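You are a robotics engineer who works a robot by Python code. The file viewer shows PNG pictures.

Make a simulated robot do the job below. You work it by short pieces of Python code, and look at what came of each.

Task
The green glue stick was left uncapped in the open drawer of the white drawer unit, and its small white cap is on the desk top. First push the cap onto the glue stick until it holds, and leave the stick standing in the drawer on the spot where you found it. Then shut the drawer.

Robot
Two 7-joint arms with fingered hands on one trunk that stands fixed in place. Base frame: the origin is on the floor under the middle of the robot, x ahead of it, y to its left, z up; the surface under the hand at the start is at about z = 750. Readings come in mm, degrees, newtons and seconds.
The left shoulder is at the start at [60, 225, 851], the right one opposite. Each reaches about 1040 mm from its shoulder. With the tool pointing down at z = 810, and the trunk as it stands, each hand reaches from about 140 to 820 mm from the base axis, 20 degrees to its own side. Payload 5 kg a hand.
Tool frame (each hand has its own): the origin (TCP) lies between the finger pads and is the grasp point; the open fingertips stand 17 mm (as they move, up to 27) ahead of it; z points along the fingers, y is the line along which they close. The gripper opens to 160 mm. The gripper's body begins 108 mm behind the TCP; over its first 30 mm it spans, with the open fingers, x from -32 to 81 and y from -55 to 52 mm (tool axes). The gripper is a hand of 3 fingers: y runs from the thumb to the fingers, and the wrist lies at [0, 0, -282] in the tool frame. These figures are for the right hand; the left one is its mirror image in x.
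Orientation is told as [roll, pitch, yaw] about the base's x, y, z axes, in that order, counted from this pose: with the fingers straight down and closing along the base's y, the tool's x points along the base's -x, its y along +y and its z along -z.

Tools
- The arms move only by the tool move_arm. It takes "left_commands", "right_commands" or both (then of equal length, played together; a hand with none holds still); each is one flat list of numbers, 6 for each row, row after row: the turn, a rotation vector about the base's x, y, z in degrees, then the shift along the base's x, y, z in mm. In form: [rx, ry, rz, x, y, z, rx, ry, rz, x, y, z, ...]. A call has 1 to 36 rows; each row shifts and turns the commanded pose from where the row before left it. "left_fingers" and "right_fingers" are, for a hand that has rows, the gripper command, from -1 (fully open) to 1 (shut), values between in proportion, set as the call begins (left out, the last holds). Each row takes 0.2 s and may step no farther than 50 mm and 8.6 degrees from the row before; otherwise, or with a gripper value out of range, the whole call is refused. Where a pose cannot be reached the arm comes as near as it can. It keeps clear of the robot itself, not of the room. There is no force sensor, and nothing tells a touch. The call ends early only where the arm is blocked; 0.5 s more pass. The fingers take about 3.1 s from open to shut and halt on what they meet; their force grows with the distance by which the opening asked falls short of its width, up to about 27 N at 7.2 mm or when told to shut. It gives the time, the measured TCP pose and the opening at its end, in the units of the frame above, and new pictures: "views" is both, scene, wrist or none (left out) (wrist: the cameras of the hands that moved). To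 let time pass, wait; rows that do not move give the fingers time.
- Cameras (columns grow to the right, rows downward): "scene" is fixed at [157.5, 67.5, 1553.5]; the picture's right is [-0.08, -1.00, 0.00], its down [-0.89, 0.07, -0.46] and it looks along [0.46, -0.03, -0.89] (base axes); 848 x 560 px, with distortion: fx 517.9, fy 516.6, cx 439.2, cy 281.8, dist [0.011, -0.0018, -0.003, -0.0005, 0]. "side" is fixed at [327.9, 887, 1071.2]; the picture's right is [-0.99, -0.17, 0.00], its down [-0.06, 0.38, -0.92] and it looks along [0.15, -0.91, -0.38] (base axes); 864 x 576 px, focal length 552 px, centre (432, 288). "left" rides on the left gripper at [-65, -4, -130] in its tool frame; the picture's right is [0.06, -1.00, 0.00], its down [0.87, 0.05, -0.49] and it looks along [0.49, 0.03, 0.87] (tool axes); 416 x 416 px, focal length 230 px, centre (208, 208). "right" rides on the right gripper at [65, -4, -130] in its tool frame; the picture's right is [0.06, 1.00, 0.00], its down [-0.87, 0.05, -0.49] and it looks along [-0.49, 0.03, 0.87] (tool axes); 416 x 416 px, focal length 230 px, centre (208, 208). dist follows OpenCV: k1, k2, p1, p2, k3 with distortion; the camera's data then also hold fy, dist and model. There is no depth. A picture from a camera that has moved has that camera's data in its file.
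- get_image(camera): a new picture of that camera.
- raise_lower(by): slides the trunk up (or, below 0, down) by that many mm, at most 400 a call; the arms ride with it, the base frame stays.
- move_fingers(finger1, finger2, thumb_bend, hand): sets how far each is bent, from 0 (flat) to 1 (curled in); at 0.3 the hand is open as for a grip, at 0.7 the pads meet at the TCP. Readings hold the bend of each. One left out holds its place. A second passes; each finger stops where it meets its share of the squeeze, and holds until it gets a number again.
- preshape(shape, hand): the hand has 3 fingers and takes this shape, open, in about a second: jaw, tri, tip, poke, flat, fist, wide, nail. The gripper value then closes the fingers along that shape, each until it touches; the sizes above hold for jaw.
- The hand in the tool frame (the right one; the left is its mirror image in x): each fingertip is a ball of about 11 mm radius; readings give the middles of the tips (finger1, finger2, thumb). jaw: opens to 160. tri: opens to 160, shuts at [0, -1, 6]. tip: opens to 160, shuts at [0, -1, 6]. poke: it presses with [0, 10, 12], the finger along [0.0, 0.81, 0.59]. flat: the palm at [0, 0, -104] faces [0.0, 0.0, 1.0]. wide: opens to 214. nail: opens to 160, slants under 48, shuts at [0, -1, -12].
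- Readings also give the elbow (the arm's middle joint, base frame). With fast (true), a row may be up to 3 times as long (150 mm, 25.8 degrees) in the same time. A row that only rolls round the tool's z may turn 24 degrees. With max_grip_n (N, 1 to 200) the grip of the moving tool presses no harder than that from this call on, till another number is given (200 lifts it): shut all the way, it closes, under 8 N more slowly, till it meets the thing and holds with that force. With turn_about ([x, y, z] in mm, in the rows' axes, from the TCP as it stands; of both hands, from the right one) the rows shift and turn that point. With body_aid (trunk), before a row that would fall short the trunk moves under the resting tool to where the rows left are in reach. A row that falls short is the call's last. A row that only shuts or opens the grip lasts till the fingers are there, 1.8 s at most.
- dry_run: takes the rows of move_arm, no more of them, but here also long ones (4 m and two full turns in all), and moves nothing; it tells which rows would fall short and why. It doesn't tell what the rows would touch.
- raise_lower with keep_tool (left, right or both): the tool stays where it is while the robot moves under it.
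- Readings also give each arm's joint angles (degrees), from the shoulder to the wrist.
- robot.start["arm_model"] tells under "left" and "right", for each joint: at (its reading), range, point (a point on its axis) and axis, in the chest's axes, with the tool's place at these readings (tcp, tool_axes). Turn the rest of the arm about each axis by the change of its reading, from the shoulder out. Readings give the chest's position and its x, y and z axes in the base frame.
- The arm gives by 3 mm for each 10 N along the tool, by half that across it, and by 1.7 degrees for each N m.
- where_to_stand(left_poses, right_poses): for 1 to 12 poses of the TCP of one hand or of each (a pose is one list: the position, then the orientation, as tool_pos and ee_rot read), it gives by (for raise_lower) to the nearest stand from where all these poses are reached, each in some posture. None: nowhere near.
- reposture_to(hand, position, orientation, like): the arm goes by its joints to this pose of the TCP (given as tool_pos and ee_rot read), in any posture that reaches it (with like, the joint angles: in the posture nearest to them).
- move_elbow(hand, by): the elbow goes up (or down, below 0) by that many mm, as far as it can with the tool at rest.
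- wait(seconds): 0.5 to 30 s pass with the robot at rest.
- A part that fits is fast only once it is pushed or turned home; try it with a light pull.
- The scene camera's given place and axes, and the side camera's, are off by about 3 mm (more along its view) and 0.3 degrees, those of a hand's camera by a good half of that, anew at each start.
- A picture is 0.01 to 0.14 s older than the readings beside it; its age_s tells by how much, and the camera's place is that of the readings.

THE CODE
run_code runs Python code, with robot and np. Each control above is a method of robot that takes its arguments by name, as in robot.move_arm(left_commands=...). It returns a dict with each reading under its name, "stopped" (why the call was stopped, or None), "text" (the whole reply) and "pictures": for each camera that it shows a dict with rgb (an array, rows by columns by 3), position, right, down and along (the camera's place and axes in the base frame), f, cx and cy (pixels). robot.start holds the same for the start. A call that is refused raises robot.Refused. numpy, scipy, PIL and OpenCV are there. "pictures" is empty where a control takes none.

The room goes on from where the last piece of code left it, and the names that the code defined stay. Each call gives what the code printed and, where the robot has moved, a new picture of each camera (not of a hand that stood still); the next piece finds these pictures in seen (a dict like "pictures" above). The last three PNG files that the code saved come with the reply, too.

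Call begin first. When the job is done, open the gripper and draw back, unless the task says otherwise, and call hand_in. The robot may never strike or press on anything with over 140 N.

Request:
begin()

```text
The code runs in /workdir/runs/start0.
t: 0.0
left_tool_pos: [594.5, 235.2, 1043.4]
left_ee_rot: [0.0, -0.1, -0.1]
left_grip_width: 160.2
left_shape: jaw
left_bend: [0.3, 0.3, 0.3]
left_fingertips: [[-14.7, 91.0, 6.2], [14.5, 90.8, 6.1], [0.5, -91.9, 5.6]]
left_joint angles: [-24.9, 27.7, -17.5, 51.2, -61.1, 132.9, 47.4]
left_elbow: [263.3, 262.3, 1197.6]
right_tool_pos: [701.9, -204.4, 963.8]
right_ee_rot: [0.1, -0.1, 0.1]
right_grip_width: 159.6
right_shape: jaw
right_bend: [0.3, 0.3, 0.3]
right_fingertips: [[14.5, 90.1, 7.3], [-14.6, 90.3, 6.7], [-0.3, -91.9, 3.7]]
right_joint angles: [-16.8, 49.0, -13.4, 26.5, -62.6, 137.7, -137.5]
right_elbow: [378.1, -225.0, 1101.0]
trunk travel left (down, up): [-239.0, 351.0]
chest position: [0.3, 0.0, 853.0]
chest axes: [[1.0, 0.0002, -0.0001], [-0.0002, 1.0, 0.0], [0.0001, 0.0, 1.0]]
at 0 s; pictures: scene, right, left, side
```

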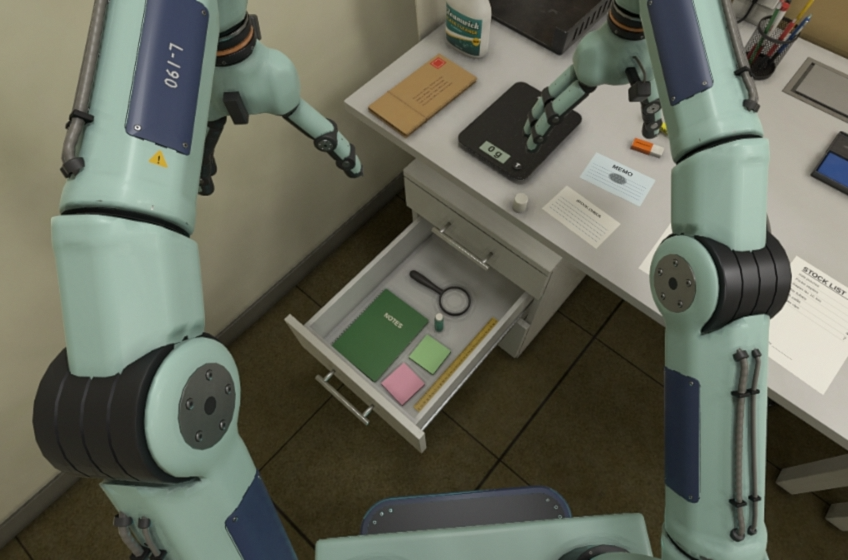

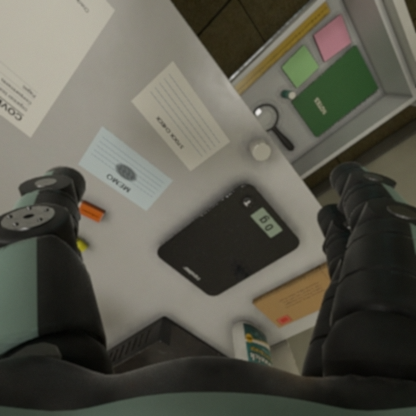

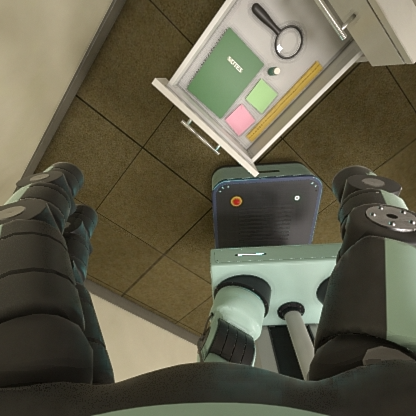

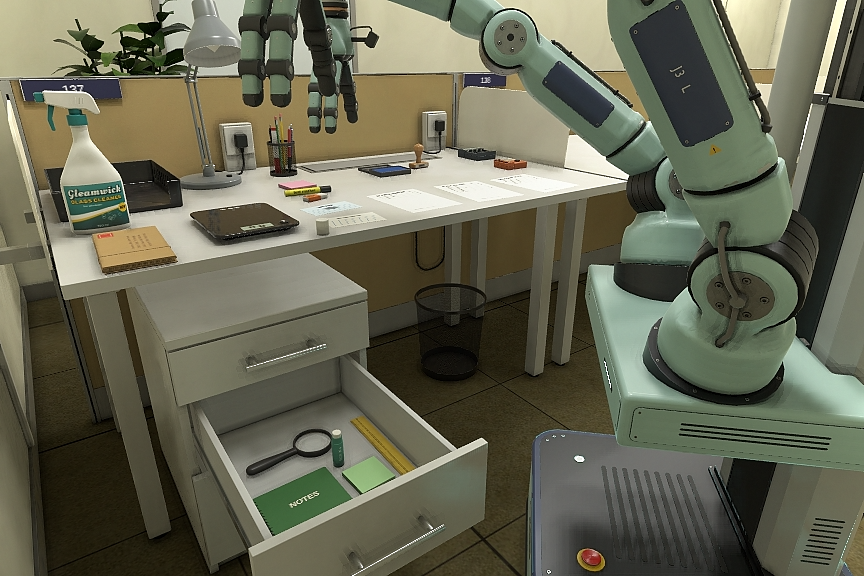

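```python
import cv2, json
from PIL import Image
S=robot.start
print(S.keys())
for k,p in S['pictures'].items():
    print(k,{a:b for a,b in p.items() if a!='rgb'})
print(S['arm_model'])
def crop(p,box,scale,name):
    im=Image.fromarray(np.asarray(p['rgb']).astype(np.uint8)).crop(box)
    im=im.resize((int(im.width*scale),int(im.height*scale)),Image.BICUBIC); im.save(name)
crop(S['pictures']['scene'],(270,160,590,460),3.5,'a.png')
crop(S['pictures']['side'],(170,180,500,576),3,'b.png')
```

```text
dict_keys(['stopped', 'text', 't', 'left_tool_pos', 'left_ee_rot', 'left_grip_width', 'left_shape', 'left_bend', 'left_fingertips', 'left_joint angles', 'left_elbow', 'right_tool_pos', 'right_ee_rot', 'right_grip_width', 'right_shape', 'right_bend', 'right_fingertips', 'right_joint angles', 'right_elbow', 'trunk travel left (down, up)', 'chest position', 'chest axes', 'pictures', 'arm_model'])
scene {'position': array([ 157.5,   67.5, 1553.5]), 'right': array([-0.0756, -0.9971,  0.    ]), 'down': array([-0.887 ,  0.0673, -0.4568]), 'along': array([ 0.4555, -0.0345, -0.8896]), 'f': 517.9, 'cx': 439.2, 'cy': 281.8, 'fy': 516.6, 'dist': array([ 0.011 , -0.0018, -0.003 , -0.0005,  0.    ]), 'model': 'radial', 'age_s': 0.075}
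right {'position': array([ 635.3, -208.3, 1094.6]), 'right': array([-6.200e-02,  9.981e-01, -6.000e-04]), 'down': array([0.8683, 0.0542, 0.493 ]), 'along': array([ 0.4921,  0.03  , -0.87  ]), 'f': 230.4, 'cx': 208.0, 'cy': 208.0, 'age_s': 0.066}
left {'position': array([ 660.3,  232. , 1174. ]), 'right': array([-0.0619, -0.9981,  0.0014]), 'down': array([-0.8686,  0.0546,  0.4926]), 'along': array([-0.4917,  0.0293, -0.8702]), 'f': 230.4, 'cx': 208.0, 'cy': 208.0, 'age_s': 0.101}
side {'position': array([ 327.9,  887. , 1071.2]), 'right': array([-0.9861, -0.1664,  0.    ]), 'down': array([-0.0634,  0.3757, -0.9246]), 'along': array([ 0.1539, -0.9117, -0.381 ]), 'f': 552.2, 'cx': 432.0, 'cy': 288.0, 'age_s': 0.093}
{'left': {'at': [-24.94, 27.75, -17.47, 51.21, -61.1, 132.87, 47.37], 'range': [[-129.0, 129.0], [-84.0, 118.0], [-147.0, 147.0], [2.0, 147.0], [-164.0, 164.0], [-164.0, 164.0], [-172.0, 172.0]], 'point': [[59.9, 166.3, -160.3], [59.9, 224.8, 0.1], [110.8, 239.2, 108.4], [264.1, 263.7, 346.0], [363.7, 261.0, 412.1], [594.3, 235.7, 474.7], [594.3, 235.7, 404.7]], 'axis': [[-0.0001, 0.3429, 0.9394], [0.4216, 0.8518, -0.3109], [-0.4221, -0.1191, -0.8987], [0.1613, 0.9657, -0.2037], [-0.9598, 0.1054, -0.2603], [-0.5868, 0.6369, 0.5001], [-0.0003, -0.0001, 1.0]], 'slides': [False, False, False, False, False, False, False], 'tcp': [594.4, 235.7, 192.9], 'tool_axes': [[-1.0, -0.0003, -0.0003], [-0.0003, 1.0, 0.0001], [0.0003, 0.0001, -1.0]]}, 'right': {'at': [-16.77, 48.98, -13.36, 26.53, -62.58, 137.66, -137.49], 'range': [[-129.0, 129.0], [-84.0, 118.0], [-147.0, 147.0], [2.0, 147.0], [-164.0, 164.0], [-164.0, 164.0], [-172.0, 172.0]], 'point': [[59.9, -166.3, -160.3], [59.9, -224.8, 0.1], [146.9, -227.3, 83.4], [376.4, -224.6, 250.4], [472.7, -223.7, 321.3], [700.8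, -204.8, 394.6], [700.8, -204.8, 324.6]], 'axis': [[0.0001, 0.3429, -0.9394], [-0.2886, 0.8994, 0.3283], [0.7223, -0.0206, 0.6913], [-0.1355, 0.976, 0.1706], [0.9492, 0.0785, 0.3048], [0.639, 0.5848, -0.4997], [0.0008, 0.0, -1.0]], 'slides': [False, False, False, False, False, False, False], 'tcp': [701.0, -204.8, 112.8], 'tool_axes': [[-1.0, 0.0006, -0.0008], [0.0006, 1.0, 0.0], [0.0008, 0.0, -1.0]]}}
at 0 s; pictures: a.png, b.png
```

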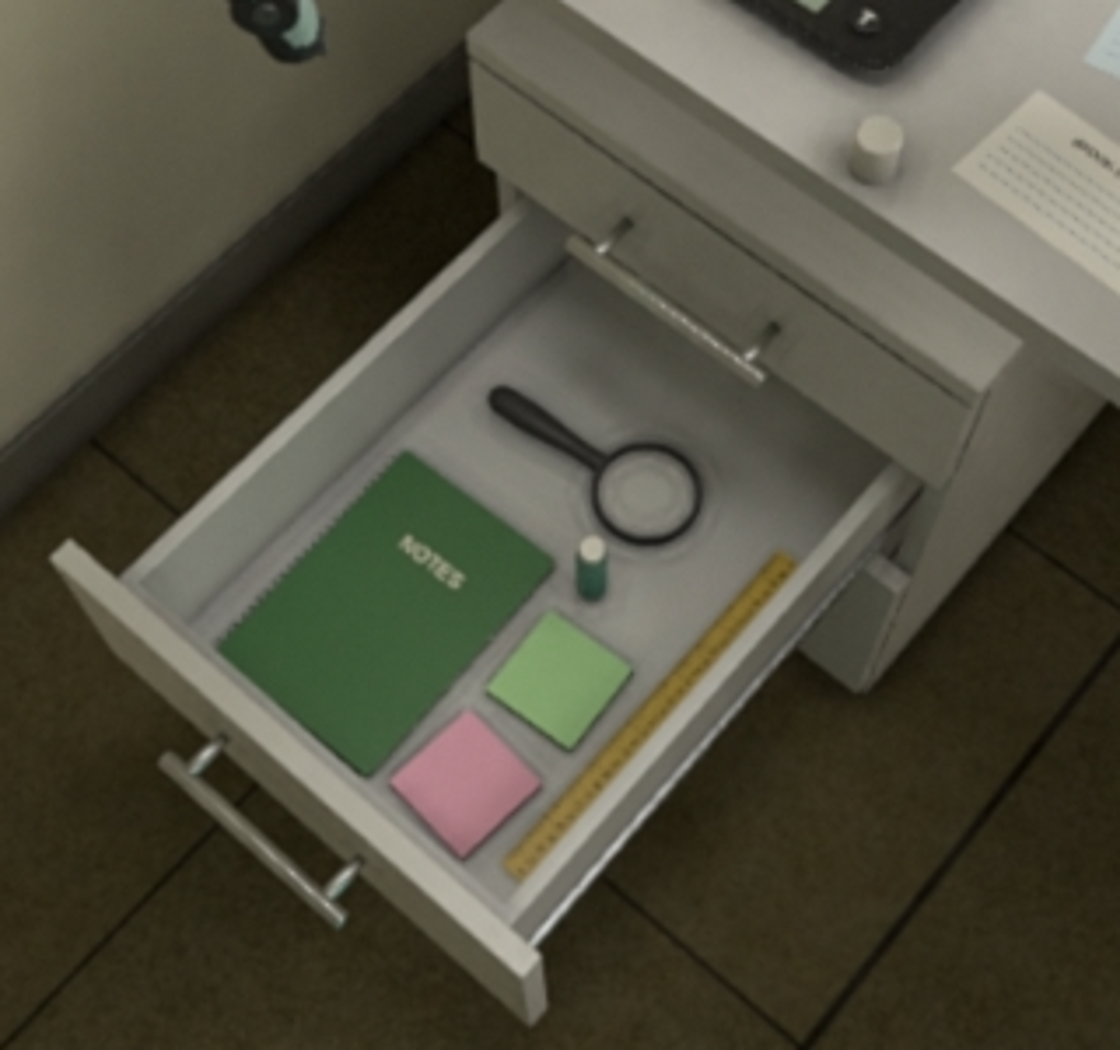

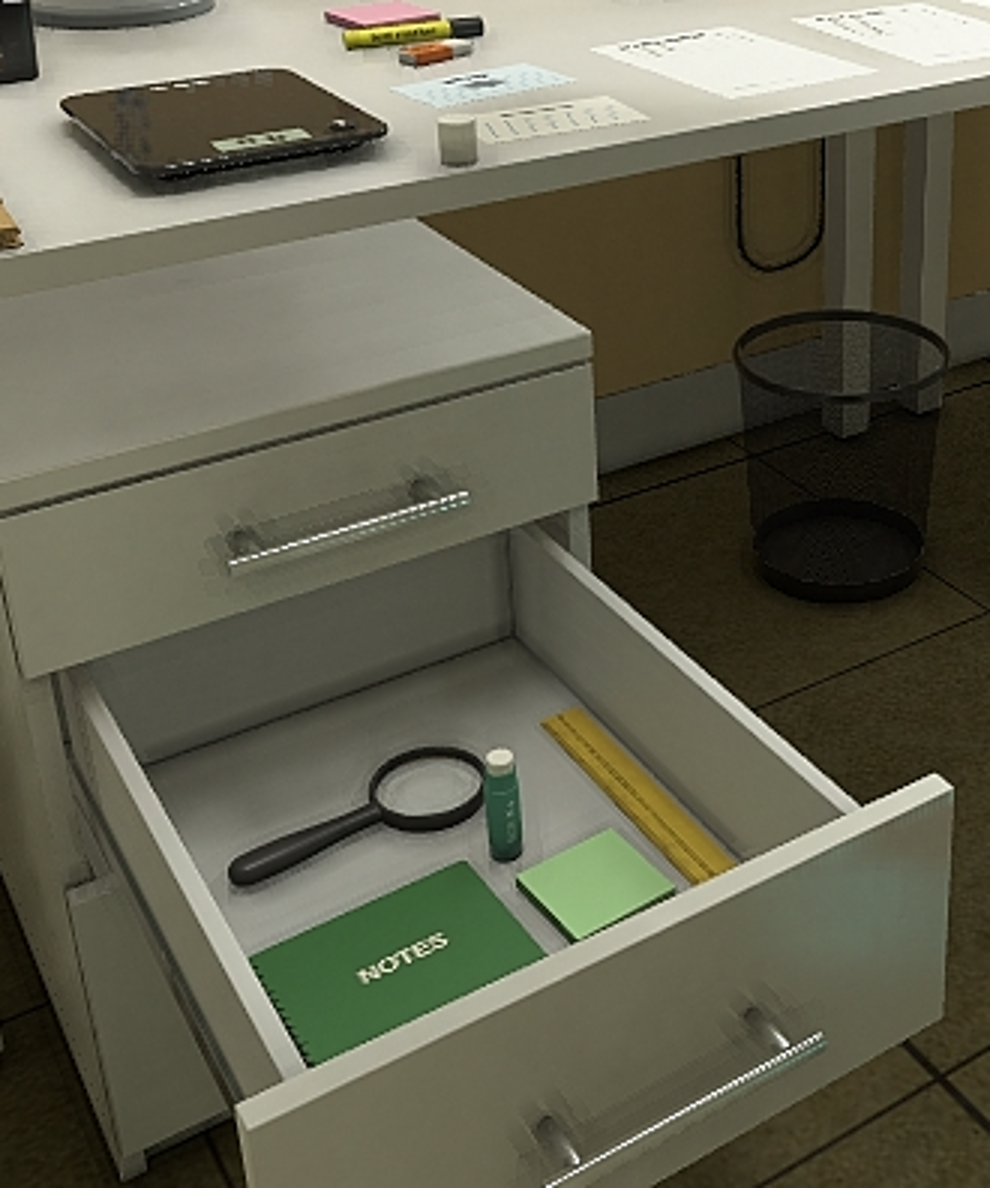

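```python
def ray(p,u,v):
    f=p['f']; fy=p.get('fy',f)
    if 'dist' in p:
        K=np.array([[f,0,p['cx']],[0,fy,p['cy']],[0,0,1]])
        x,y=cv2.undistortPoints(np.array([[[u,v]]],float),K,np.array(p['dist'],float))[0,0]
    else: x,y=(u-p['cx'])/f,(v-p['cy'])/fy
    d=x*np.array(p['right'])+y*np.array(p['down'])+np.array(p['along'])
    return np.array(p['position'],float),d/np.linalg.norm(d)
def proj(p,X):
    d=np.array(X,float)-p['position']
    x,y,z=d@p['right'],d@p['down'],d@p['along']; x/=z;y/=z
    if 'dist' in p:
        k1,k2,p1,p2,k3=p['dist']; r2=x*x+y*y; s=1+k1*r2+k2*r2*r2+k3*r2**3
        x,y=x*s+2*p1*x*y+p2*(r2+2*x*x),y*s+p1*(r2+2*y*y)+2*p2*x*y
    return np.array([p['cx']+p['f']*x,p['cy']+p.get('fy',p['f'])*y])
def tri(*obs):
    A=np.zeros((3,3));b=np.zeros(3);R=[]
    for p,u,v in obs:
        o,d=ray(p,u,v);M=np.eye(3)-np.outer(d,d);A+=M;b+=M@o;R.append((o,M))
    X=np.linalg.solve(A,b)
    return X.round(1),[round(float(np.linalg.norm(M@(X-o))),1) for o,M in R]
def onz(p,u,v,z):
    o,d=ray(p,u,v); return (o+d*(z-o[2])/d[2]).round(1)
P0=S['pictures'];sc=P0['scene'];sd=P0['side']
a=lambda x,y:(sc,270+x/3.5-.5,160+y/3.5-.5)
b=lambda x,y:(sd,170+x/3-.5,180+y/3-.5)
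print('stick top',tri(a(593,548),b(500,757)))
print('stick bot',tri(a(590,590),b(506,852)))
print('cap top',tri(a(880,135),b(457,118)))
print('cap bot',tri(a(875,166),b(458,160)))
print('front top R outer',tri(a(527,982),b(953,788)))
print('front top R inner',tri(a(541,958),b(935,773)))
print('front top L outer',tri(a(51,556),b(243,1125)))
print('front top L inner',tri(a(70,539),b(235,1103)))
print('unit top R',tri(a(978,390),b(592,331)))
print('handle R',tri(a(343,920),b(822,1040)))
print('upper handle R',tri(a(763,378),b(468,497)))
print('upper handle L',tri(a(570,243),b(230,567)))
print('notes corner',tri(a(555,565),b(465,861)))
print('green corner',tri(a(633,672),b(612,828)))
crop(sc,(420,300,460,340),20,'a.png')
crop(sd,(317,420,357,475),18,'b.png')
crop(sd,(302,208,342,243),20,'c.png')
```

```text
stick top (array([661.8,  30.3, 391.5]), [3.0, 3.0])
stick bot (array([661.7,  32.6, 315.3]), [3.4, 3.4])
cap top (array([ 717.4, -124.5,  780. ]), [2.7, 2.7])
cap bot (array([ 719.2, -126.2,  750.4]), [3.2, 3.2])
front top R outer (array([360.4,  91.7, 452.9]), [4.0, 4.0])
front top R inner (array([372.5,  82.6, 455.4]), [3.3, 3.3])
front top L outer (array([655. , 387.4, 458.2]), [3.9, 3.9])
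front top L inner (array([665.7, 375.7, 457.3]), [3.0, 3.0])
unit top R (array([ 655.4, -199.8,  601.7]), [2.2, 2.2])
handle R (array([421.4, 209.7, 369.4]), [2.0, 2.0])
upper handle R (array([716.8, -85. , 519.5]), [1.4, 1.4])
upper handle L (array([832.6,  33.4, 519.9]), [3.5, 3.5])
notes corner (array([680.2,  57.1, 325.2]), [4.2, 4.2])
green corner (array([593.8,   6.8, 323.5]), [4.1, 4.1])
at 0 s; pictures: a.png, b.png, c.png
```

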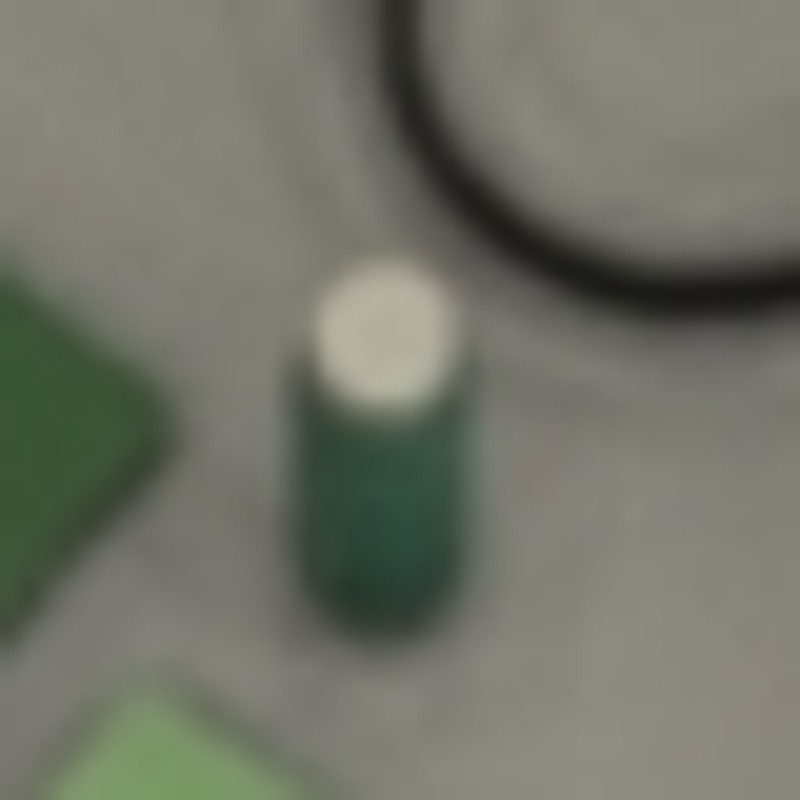

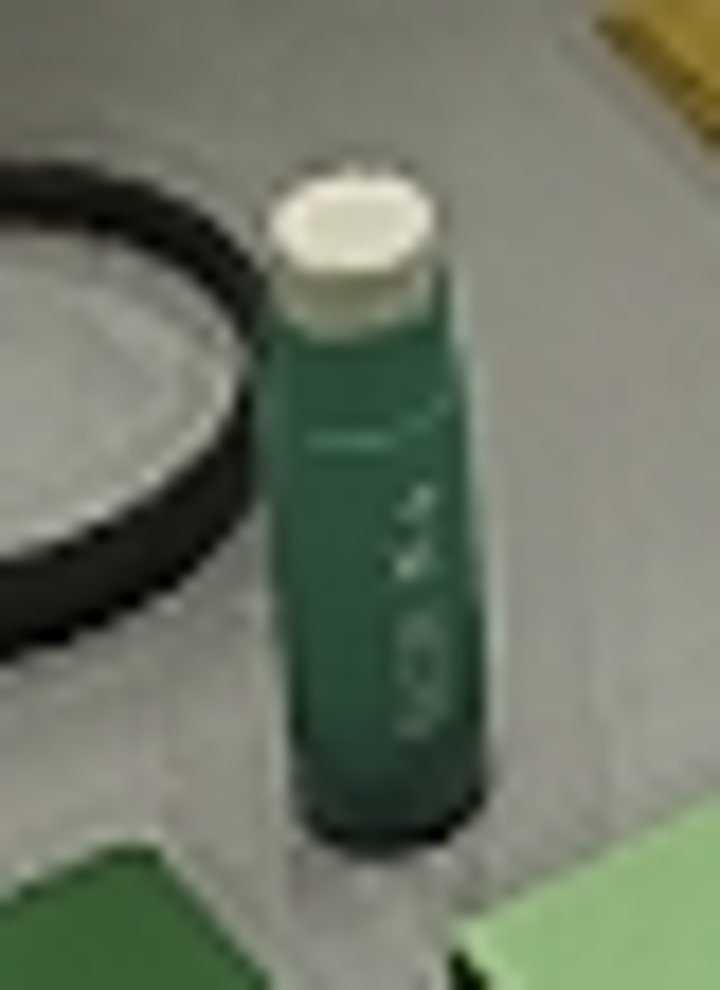

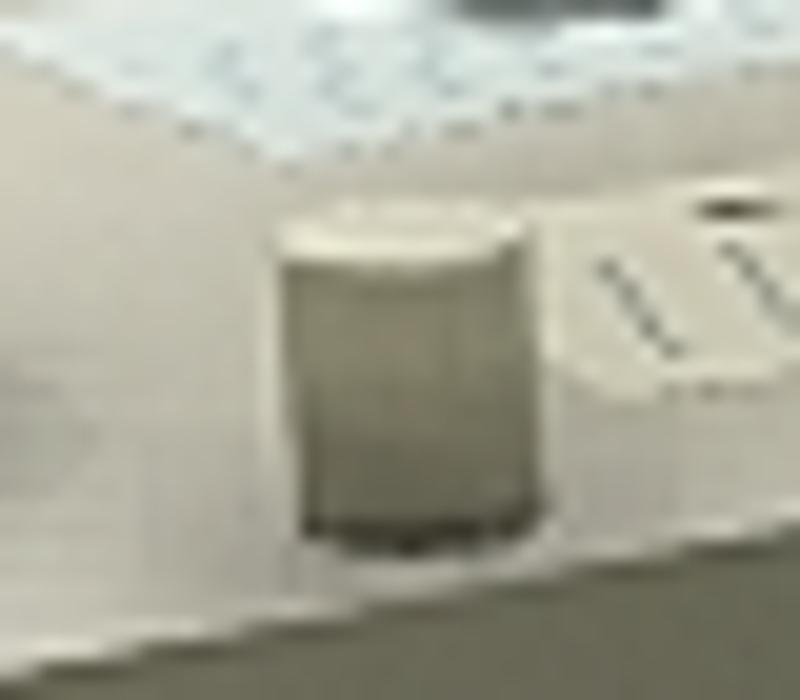

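```python
uv=lambda X:(round((X[0]-X[1])/2**.5,1),round((X[0]+X[1])/2**.5,1),X[2])
xy=lambda u,v,z:np.array([(u+v)/2**.5,(v-u)/2**.5,z])
for px in [(345,101),(560,247),(660,313),(848,440)]:
    X=onz(sc,*px,750);print('desk edge',X,uv(X))
for px in [(230,342),(400,205)]:
    X=onz(sc,*px,0);print('wall',X,uv(X))
for px in [(513,181),(460,141),(581,118)]:
    X=onz(sc,*px,765);print('scale',X,uv(X))
for yaw in [-45,0,45,90,135]:
    try:
        r=robot.where_to_stand(left_poses=[[662,31,385,0,0,yaw],[662,31,600,0,0,yaw]]);print(yaw,r['text'])
        r=robot.where_to_stand(left_poses=[[718,-125,770,0,0,yaw],[718,-125,850,0,0,yaw]]);print(yaw,r['text'])
    except Exception as e: print(e)
```

```text
desk edge [1013.2  202.4  750. ] (np.float64(573.3), np.float64(859.6), np.float64(750.0))
desk edge [ 622.8 -186.4  750. ] (np.float64(572.2), np.float64(308.6), np.float64(750.0))
desk edge [ 480.9 -331.1  750. ] (np.float64(574.2), np.float64(105.9), np.float64(750.0))
desk edge [ 254. -555.  750.] (np.float64(572.0), np.float64(-212.8), np.float64(750.0))
wall [787.3 686.    0. ] (np.float64(71.6), np.float64(1041.8), np.float64(0.0))
wall [1278.2  125.9    0. ] (np.float64(814.8), np.float64(992.8), np.float64(0.0))
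scale [ 765.5 -119.1  765. ] (np.float64(625.5), np.float64(457.1), np.float64(765.0))
scale [871.8 -28.1 765. ] (np.float64(636.3), np.float64(596.6), np.float64(765.0))
scale [ 913.4 -279.3  765. ] (np.float64(843.4), np.float64(448.4), np.float64(765.0))
-45 by: 0.0
-45 by: None
0 by: 0.0
0 by: None
45 by: 0.0
45 by: None
90 by: 0.0
90 by: None
135 by: 0.0
135 by: None
at 0 s; pictures: scene, side
```

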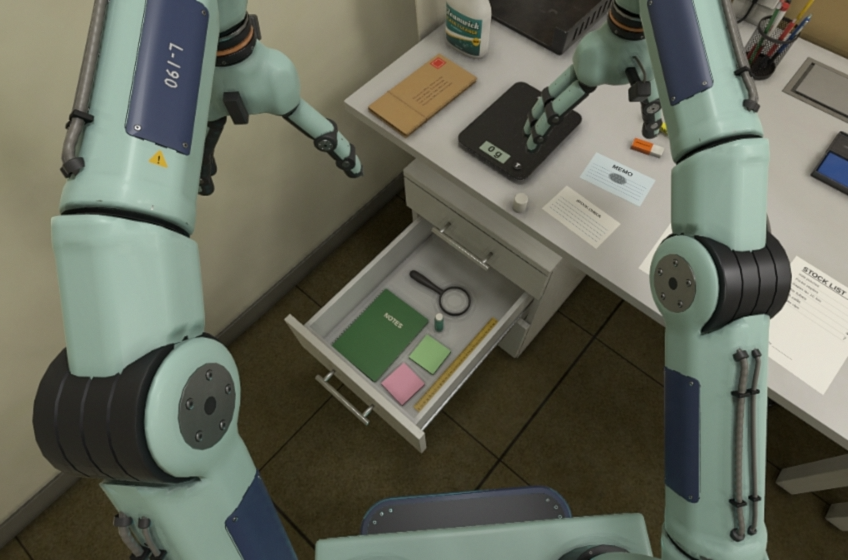

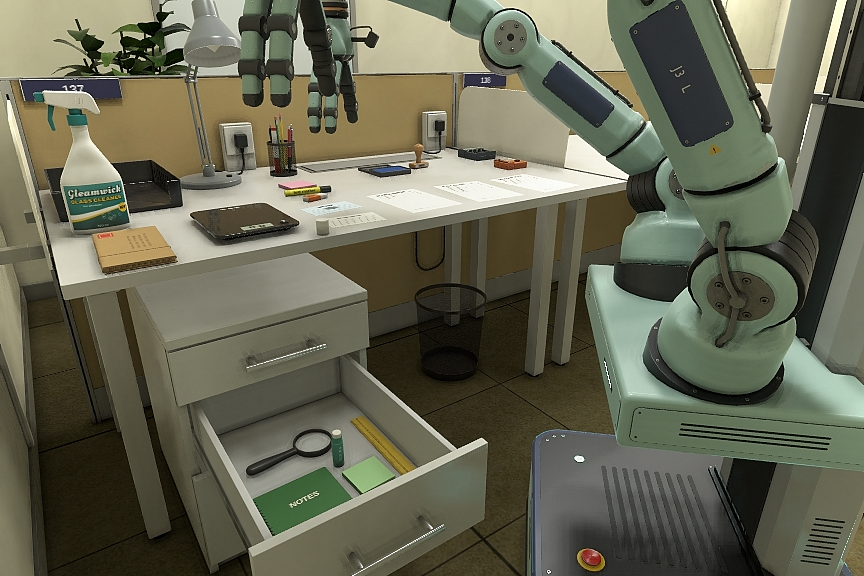

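```python
from scipy.spatial.transform import Rotation as Rot
np.set_printoptions(suppress=True,precision=2,linewidth=160)
uv=lambda X:np.array([(X[0]-X[1])/2**.5,(X[0]+X[1])/2**.5,X[2]]).round(1)
for yaw in [-135,-90,-45,0,45,90,135,180]:
    r=robot.where_to_stand(right_poses=[[662,31,385,0,0,yaw],[662,31,600,0,0,yaw]])
    r2=robot.where_to_stand(right_poses=[[718,-125,770,0,0,yaw],[718,-125,850,0,0,yaw],[662,31,850,0,0,yaw]])
    r3=robot.where_to_stand(left_poses=[[718,-125,770,0,0,yaw]])
    print(yaw,r['text'],r2['text'],r3['text'])
r=robot.dry_run(left_commands=[0,0,0,0,-100,-200, 0,0,0,124,-260,-70]);print(r['text'])
r=robot.dry_run(right_commands=[0,0,0,16,79,-190, 0,0,0,0,0,80, 0,0,0,-56,156,0, 0,0,0,0,0,-460]);print(r['text'])
```

```text
-135 by: 0.0 by: 200.0 by: None
-90 by: 0.0 by: 200.0 by: None
-45 by: 0.0 by: 200.0 by: None
0 by: 0.0 by: 200.0 by: None
45 by: 0.0 by: 200.0 by: None
90 by: 0.0 by: 200.0 by: None
135 by: 0.0 by: 200.0 by: None
180 by: 0.0 by: 200.0 by: None
left hand would fall short: row 2 (row 2: the arm would meet the other arm; short by 51.0 mm and 0.0 degrees; the last pose is in reach with the trunk moved by 200.0 mm; with body_aid the robot looks for a place from which the rows are in reach)
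left fingertips at the last pose, as now bent (base frame): [[734.0, -33.0, 768.0], [704.0, -33.0, 768.0], [719.0, -216.0, 769.0]]
every row is in reach
right fingertips at the last pose, as now bent (base frame): [[646.0, 120.0, 387.0], [676.0, 120.0, 387.0], [661.0, -62.0, 389.0]]
at 0 s; pictures: scene, side
```

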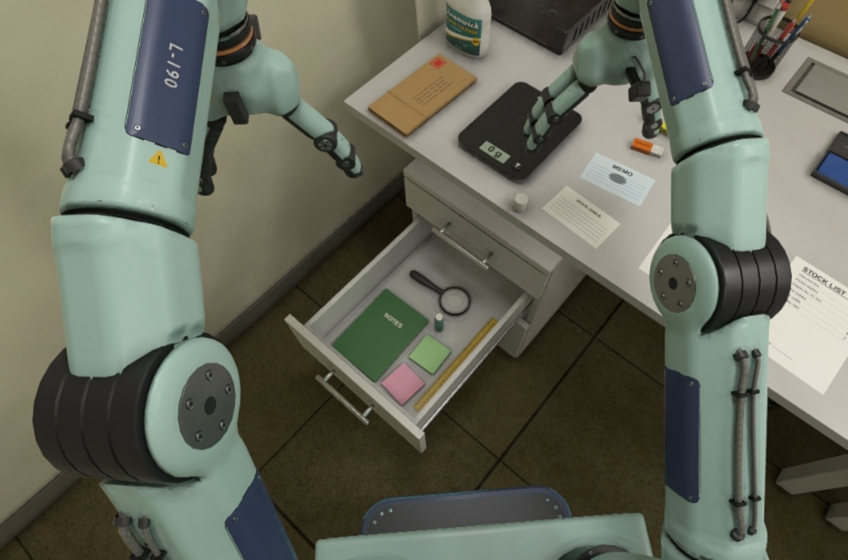

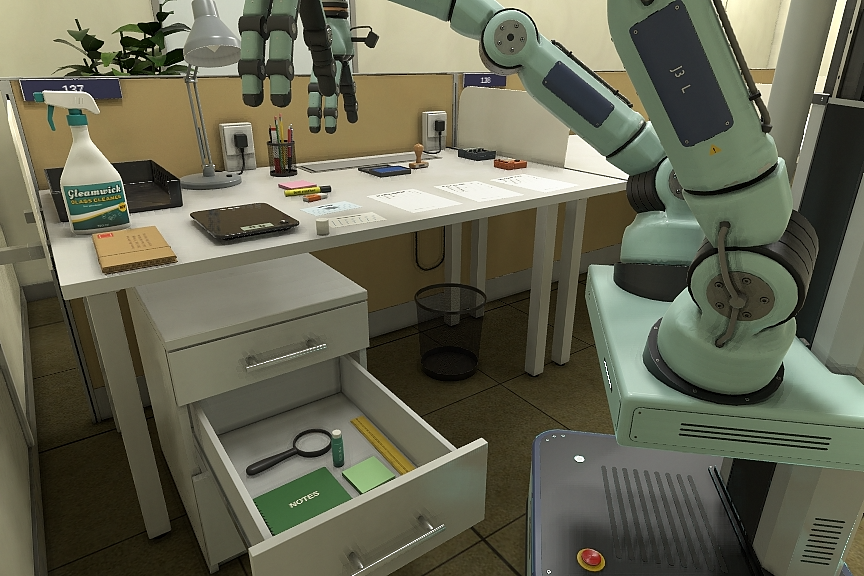

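```python
R0=np.diag([-1.,1,-1])
def Rof(rpy): return Rot.from_euler('xyz',rpy,degrees=True).as_matrix()@R0
last=S
def pose(h,r=None):
    r=r or last
    return np.array(r[h+'_tool_pos'],float),Rof(r[h+'_ee_rot'])
def rows_to(h,pos=None,rpy=None,step=30,astep=6,Rm=None):
    p,R=pose(h)
    d=np.zeros(3) if pos is None else np.array(pos,float)-p
    if rpy is not None: Rm=Rof(rpy)
    w=np.zeros(3) if Rm is None else Rot.from_matrix(Rm@R.T).as_rotvec(degrees=True)
    n=max(1,int(np.ceil(max(np.linalg.norm(d)/step,np.linalg.norm(w)/astep))))
    return [list(np.r_[w,d]/n)]*n
def show(r,h):
    print('t',r['t'],'stop',r['stopped'],h,r[h+'_tool_pos'],r[h+'_ee_rot'],'w',r[h+'_grip_width'],'elbow',r[h+'_elbow'],'J',r[h+'_joint angles'],'chest',r['chest position'][2])
def mv(h,rows,fingers=None,views='none',quiet=False,**kw):
    global last
    rows=[list(map(float,x)) for x in rows]
    for i in range(0,len(rows),36):
        a={h+'_commands':sum(rows[i:i+36],[])}
        if fingers is not None:a[h+'_fingers']=fingers
        if views!='none':a['views']=views
        last=robot.move_arm(**a,**kw)
        if last['stopped']:break
    if not quiet or last['stopped']: show(last,h)
    return last
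def goto(h,pos=None,rpy=None,step=30,astep=6,Rm=None,**kw):
    return mv(h,rows_to(h,pos,rpy,step,astep,Rm),**kw)
def img(c):
    r=robot.get_image(camera=c); return r['pictures'][c]
goto('left',[520,400,950],[0,0,0],fingers=0.5)
r=goto('right',[718,-125,860],[0,0,45],fingers=0.3)
print(r['text'])
```

```text
t 1.9 stop None left [521.2, 401.1, 949.2] [-0.1, -0.1, -0.1] w 60.5 elbow [170.7, 348.6, 1221.2] J [-12.5, 10.5, -20.6, 81.6, -48.7, 103.9, 50.6] chest 853.0
t 4.0 stop None right [716.8, -125.1, 860.9] [-0.2, 0.3, 44.9] w 60.0 elbow [376.5, -213.2, 1102.8] J [-16.8, 49.5, -1.0, 45.5, -54.6, 110.8, -154.0] chest 853.0
t: 4.0
left_tool_pos: [520.9, 401.1, 949.6]
left_ee_rot: [0.0, -0.1, -0.1]
left_grip_width: 41.0
left_shape: jaw
left_bend: [0.6, 0.6, 0.6]
left_fingertips: [[-14.6, 30.3, 6.5], [15.3, 29.3, 6.4], [-0.8, -32.6, 5.3]]
left_joint angles: [-12.6, 10.5, -20.5, 81.6, -48.8, 103.9, 50.7]
left_elbow: [170.7, 348.6, 1221.2]
right_tool_pos: [716.8, -125.1, 860.9]
right_ee_rot: [-0.2, 0.3, 44.9]
right_grip_width: 60.0
right_shape: jaw
right_bend: [0.56, 0.56, 0.54]
right_fingertips: [[14.8, 39.3, 6.1], [-13.9, 38.9, 5.5], [0.1, -44.0, 4.7]]
right_joint angles: [-16.8, 49.5, -1.0, 45.5, -54.6, 110.8, -154.0]
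right_elbow: [376.5, -213.2, 1102.8]
right joints allow a turn about the tool's z of: [360.0, -20.0]
trunk travel left (down, up): [-239.0, 351.0]
chest position: [0.2, 0.0, 853.0]
chest axes: [[1.0, 0.0, 0.0001], [0.0, 1.0, 0.0], [-0.0001, 0.0, 1.0]]
at 4 s; pictures: scene, right, left, side
```

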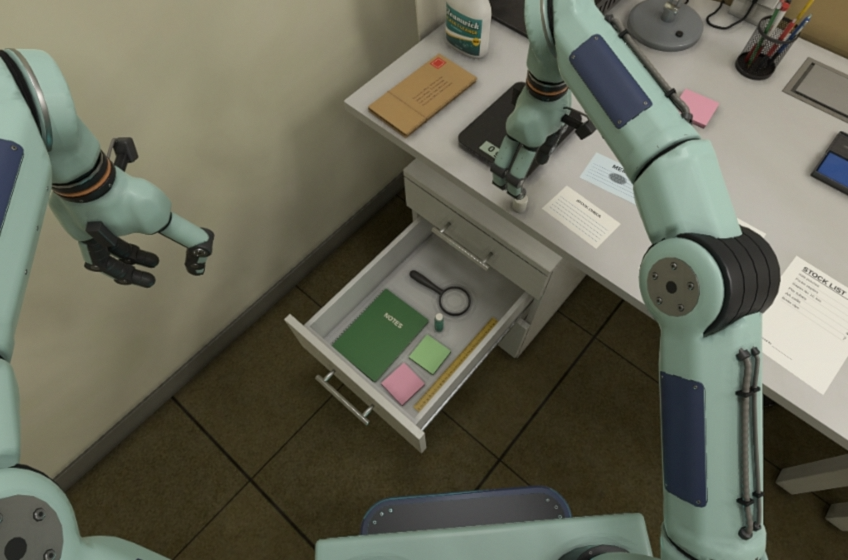

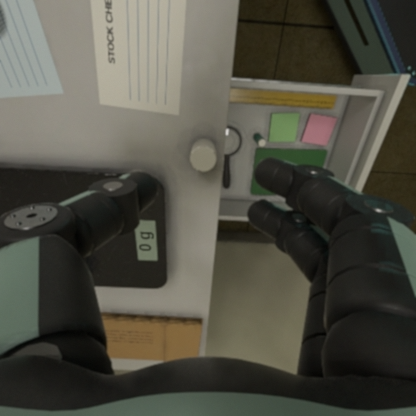

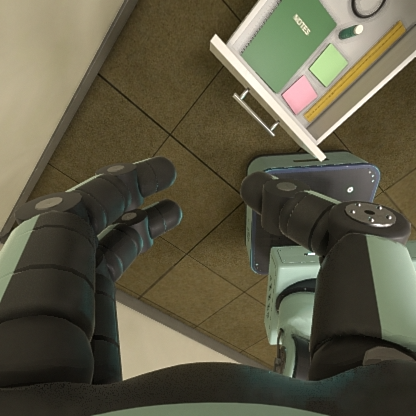

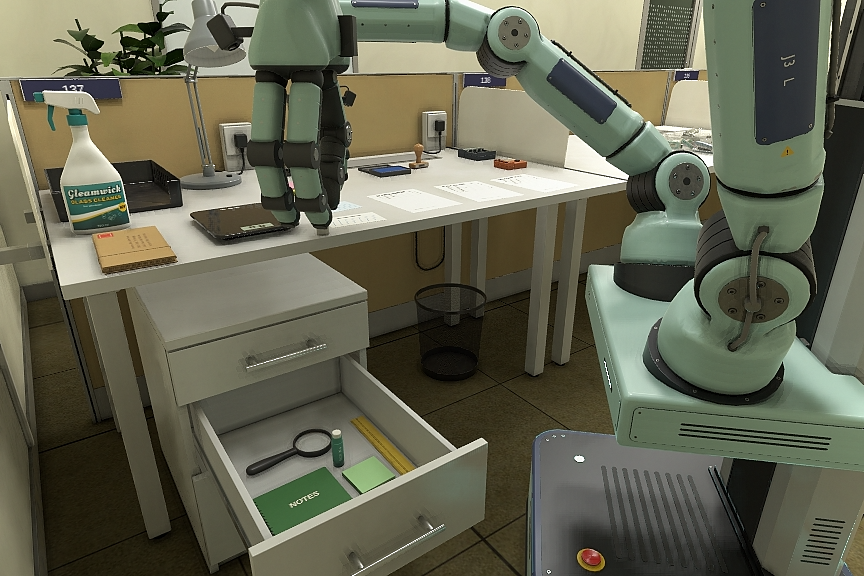

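```python
capviews=[seen['right']]
goto('left',[480,480,880],[0,0,-70],fingers=0.7)
ims=[]
for sh in ['jaw','tri','tip']:
    last=robot.preshape(shape=sh,hand='left')
    r=mv('left',[[0]*6]*12,fingers=0.7,quiet=True)
    print(sh,r['left_grip_width'],r['left_bend'],r['left_fingertips'])
    p=img('side');c=proj(p,np.array(r['left_tool_pos'])+[0,0,50]).astype(int)
    im=Image.fromarray(p['rgb']).crop((c[0]-110,c[1]-130,c[0]+110,c[1]+110)).resize((550,600),Image.BICUBIC)
    ims.append(np.array(im))
Image.fromarray(np.hstack(ims)).save('a.png')
```

```text
t 6.9 stop None left [479.1, 478.9, 882.8] [0.0, 0.0, -69.9] w 23.9 elbow [144.1, 373.4, 1217.8] J [-0.4, 6.8, -20.0, 92.0, -43.6, 89.8, -22.3] chest 853.0
jaw 23.4 [0.64, 0.64, 0.64] [[-14.3, 22.3, 5.9], [15.3, 21.6, 6.4], [0.3, -24.5, 4.3]]
tri 24.5 [0.64, 0.64, 0.64] [[-14.8, 23.7, 5.6], [15.5, 22.0, 6.2], [0.0, -23.6, 5.0]]
tip 22.9 [0.64, 0.64, 0.65] [[-14.9, 21.5, 5.7], [14.6, 22.5, 5.7], [0.1, -23.8, 4.7]]
at 23 s; pictures: scene, right, left, side, a.png
```

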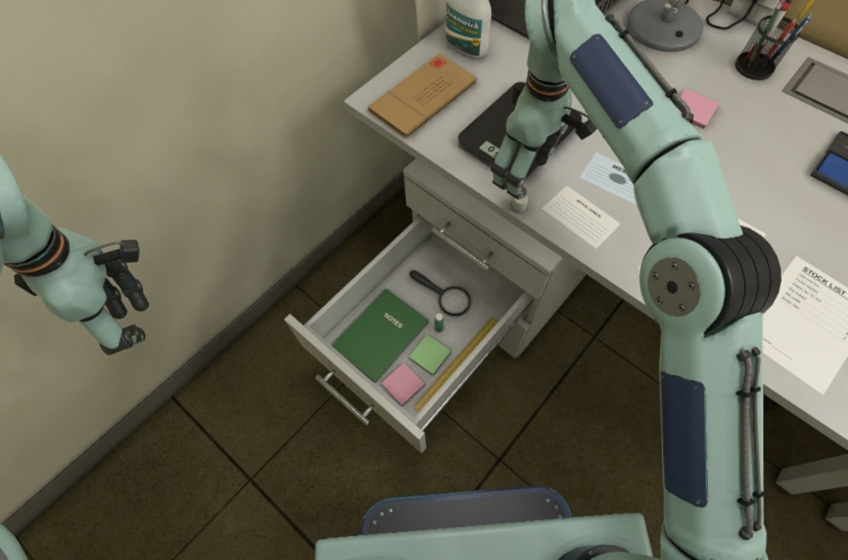

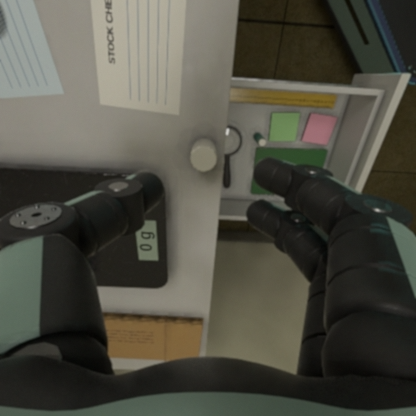

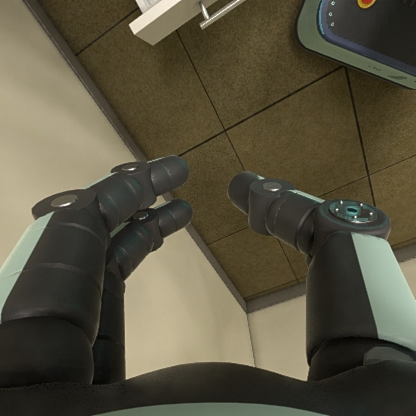

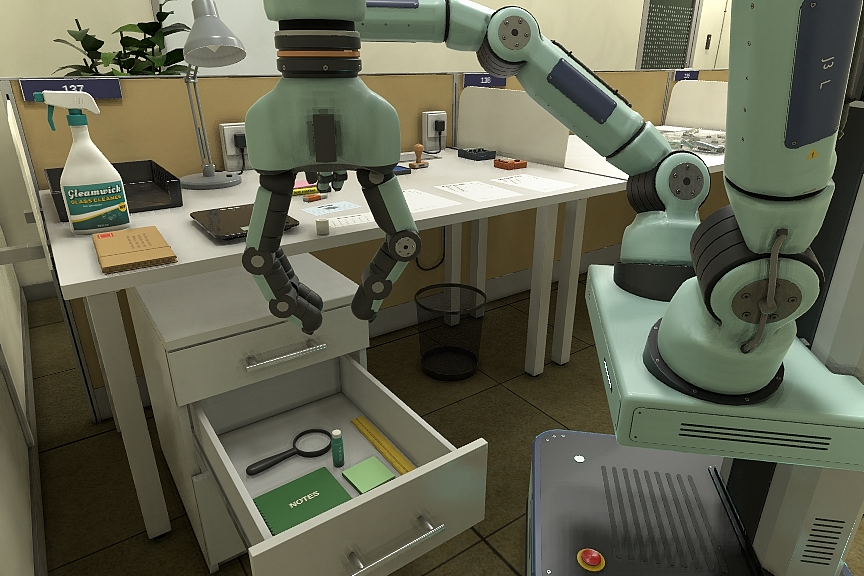

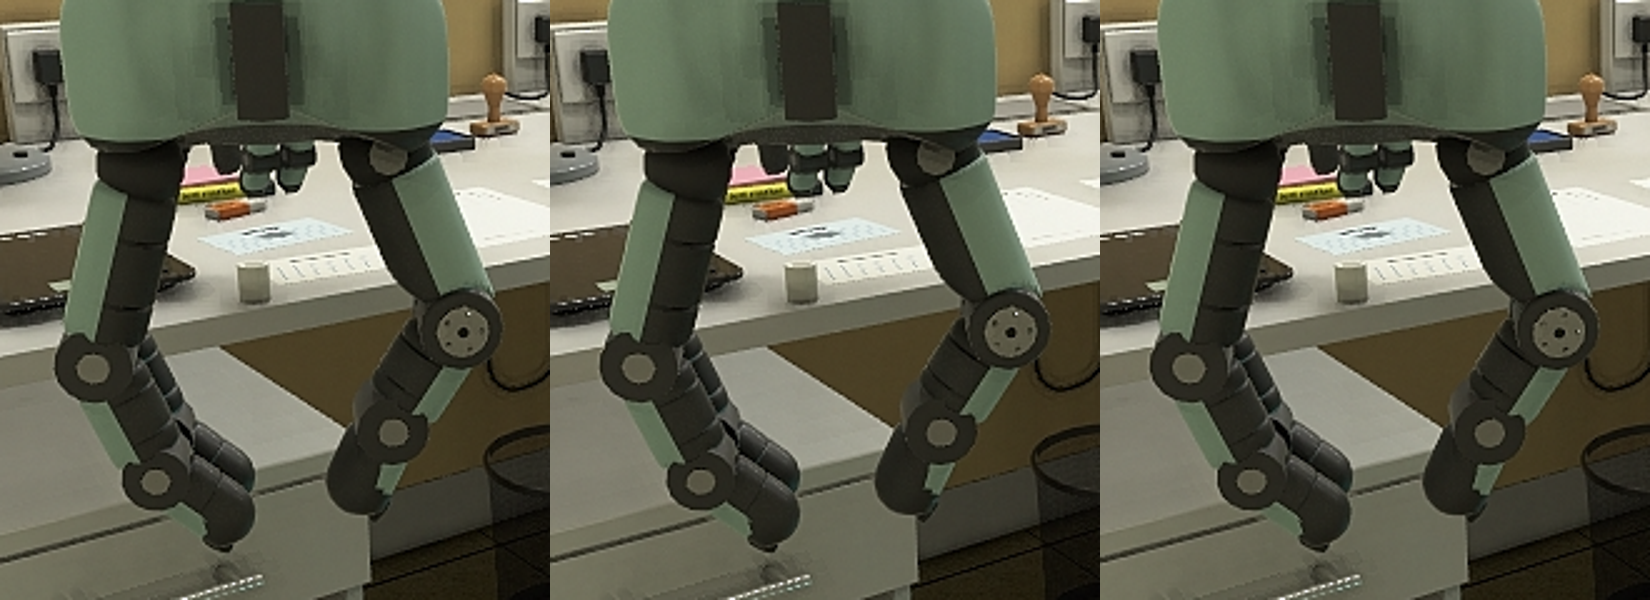

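```python
last=robot.preshape(shape='jaw',hand='left')
goto('left',[480,430,950],[0,0,0])
goto('right',[718,-125,810],[0,0,45])
capviews.append(img('right'))
def circ(c,r,ax=(0,0,1),n=72):
    ax=np.array(ax,float);ax/=np.linalg.norm(ax)
    e1=np.cross([0,1,0],ax);e1/=np.linalg.norm(e1);e2=np.cross(ax,e1)
    t=np.linspace(0,2*np.pi,n,endpoint=False)
    return np.array(c,float)+r*(np.outer(np.cos(t),e1)+np.outer(np.sin(t),e2))
def zoom(p,c,half=40,scale=10,curves=(),gain=1.0,hy=None):
    hy=hy or half
    c=np.array(c,float)
    if len(c)==3:c=proj(p,c)
    x0,y0=int(round(c[0]))-half,int(round(c[1]))-hy
    im=Image.fromarray(np.asarray(p['rgb']).astype(np.uint8)).crop((x0,y0,x0+2*half,y0+2*hy)).resize((2*half*scale,2*hy*scale),Image.BICUBIC)
    im=np.clip(np.array(im).astype(float)*gain,0,255).astype(np.uint8).copy()
    for cv in curves:
        for X in cv:
            q=proj(p,X) if len(X)==3 else np.array(X)
            q=(q-[x0,y0]+.5)*scale
            cv2.circle(im,(int(q[0]),int(q[1])),1,(255,0,0),-1)
    print('origin',x0,y0,'scale',scale)
    return im
def save(ims,name):
    h=max(i.shape[0] for i in ims)
    Image.fromarray(np.hstack([np.pad(i,((0,h-i.shape[0]),(0,4),(0,0))) for i in ims])).save(name)
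cv_=[circ([718,-125,779],12.3),circ([718,-125,750],12.3)]
save([zoom(p,[718,-125,770],35,10,cv_,1.4) for p in capviews],'a.png')
```

```text
t 27.0 stop None left [481.1, 430.7, 949.0] [0.2, -0.1, -0.2] w 159.7 elbow [129.9, 359.7, 1223.7] J [-9.0, 4.8, -19.1, 87.0, -50.4, 102.6, 49.0] chest 853.0
t 28.1 stop None right [717.8, -125.2, 810.4] [-0.2, -0.1, 45.0] w 56.6 elbow [377.0, -226.8, 1101.6] J [-14.5, 48.9, 1.1, 54.3, -50.8, 99.3, -146.7] chest 853.0
origin 172 122 scale 10
origin 174 139 scale 10
at 28 s; pictures: scene, right, left, side, a.png
```

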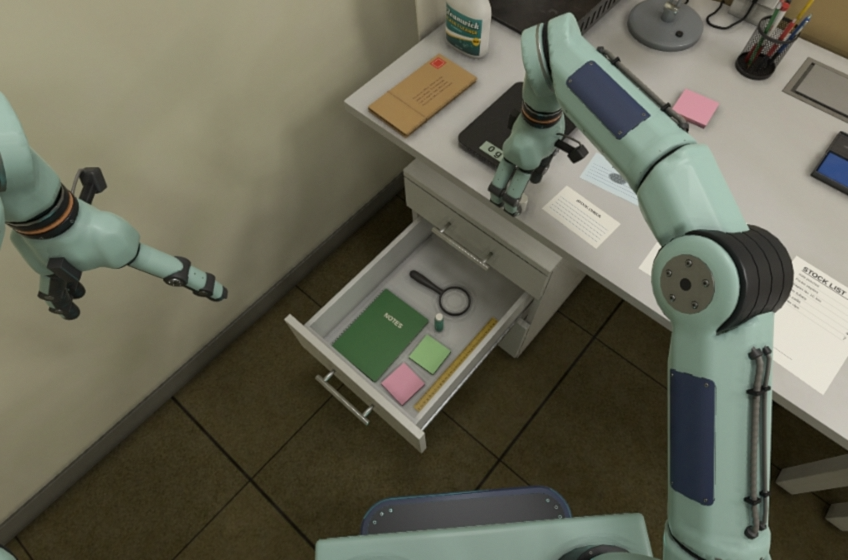

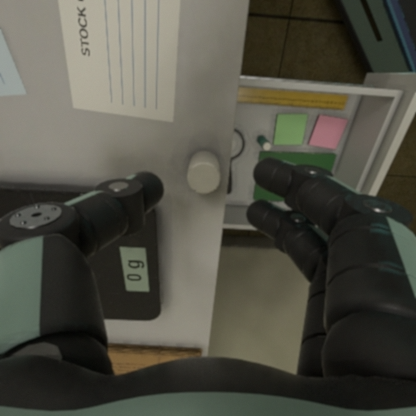

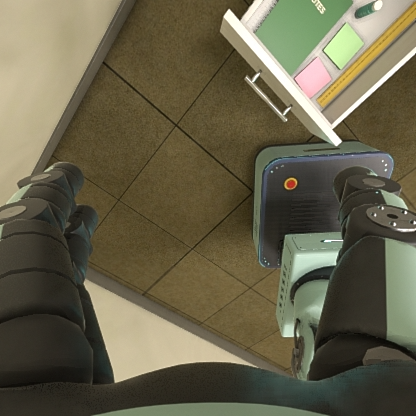

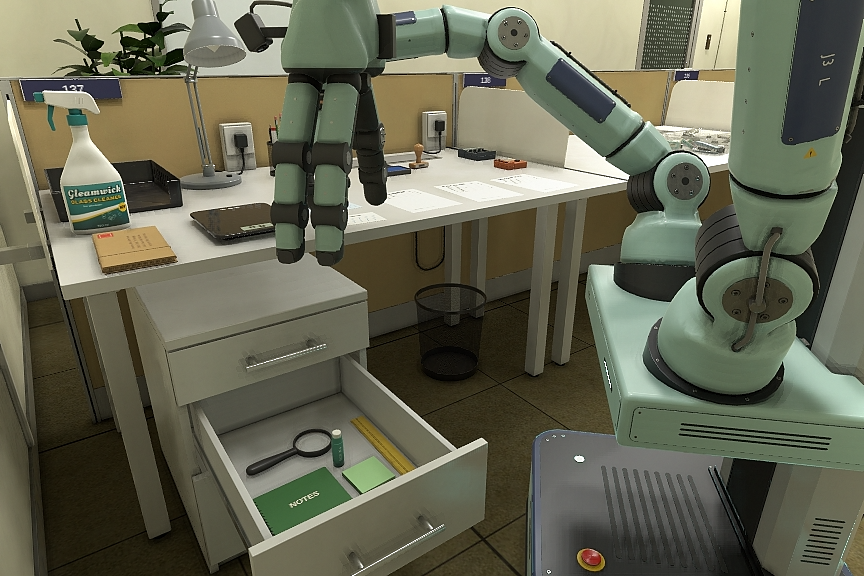

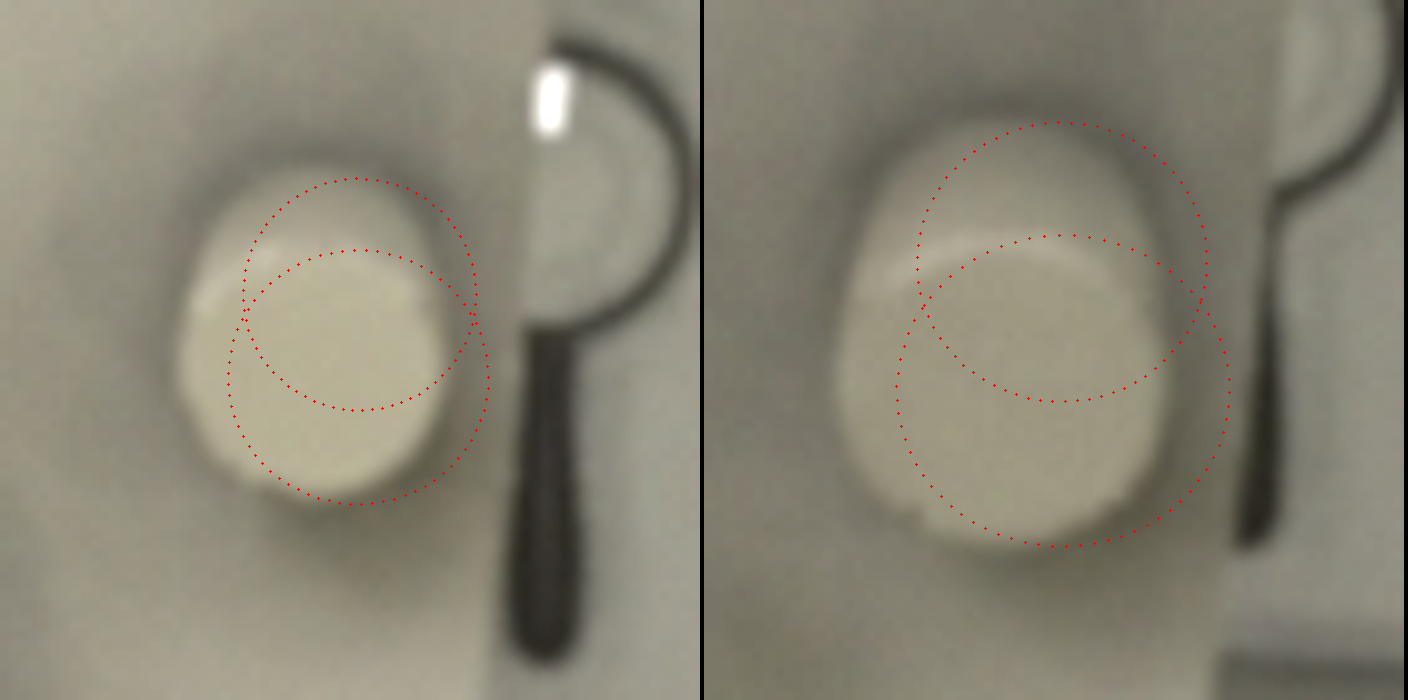

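```python
capr=[S,None]
for yaw in [-45,-135]:
    goto('right',[721,-128,815],[0,0,yaw],astep=8)
    last=robot.wait(seconds=0.5)
    capviews.append(img('right'))
C=np.array([721,-128.3,779])
cv_=[circ(C,12.3),circ(C-[0,0,29],12.3)]
save([zoom(p,C-[0,0,10],28,10,cv_,1.4) for p in capviews[1:]],'a.png')
```

```text
t 31.0 stop None right [722.0, -127.7, 814.6] [0.1, 0.1, -45.0] w 56.6 elbow [375.6, -202.0, 1104.2] J [-20.4, 50.0, -13.2, 52.3, -40.1, 99.4, -62.5] chest 853.0
t 34.3 stop None right [720.1, -127.1, 813.8] [-0.2, -0.1, -135.1] w 56.6 elbow [363.5, -168.1, 1104.1] J [-27.4, 51.9, -30.0, 52.8, -26.9, 98.7, 21.5] chest 853.0
origin 176 145 scale 10
origin 178 141 scale 10
origin 181 144 scale 10
at 35 s; pictures: scene, right, side, a.png
```

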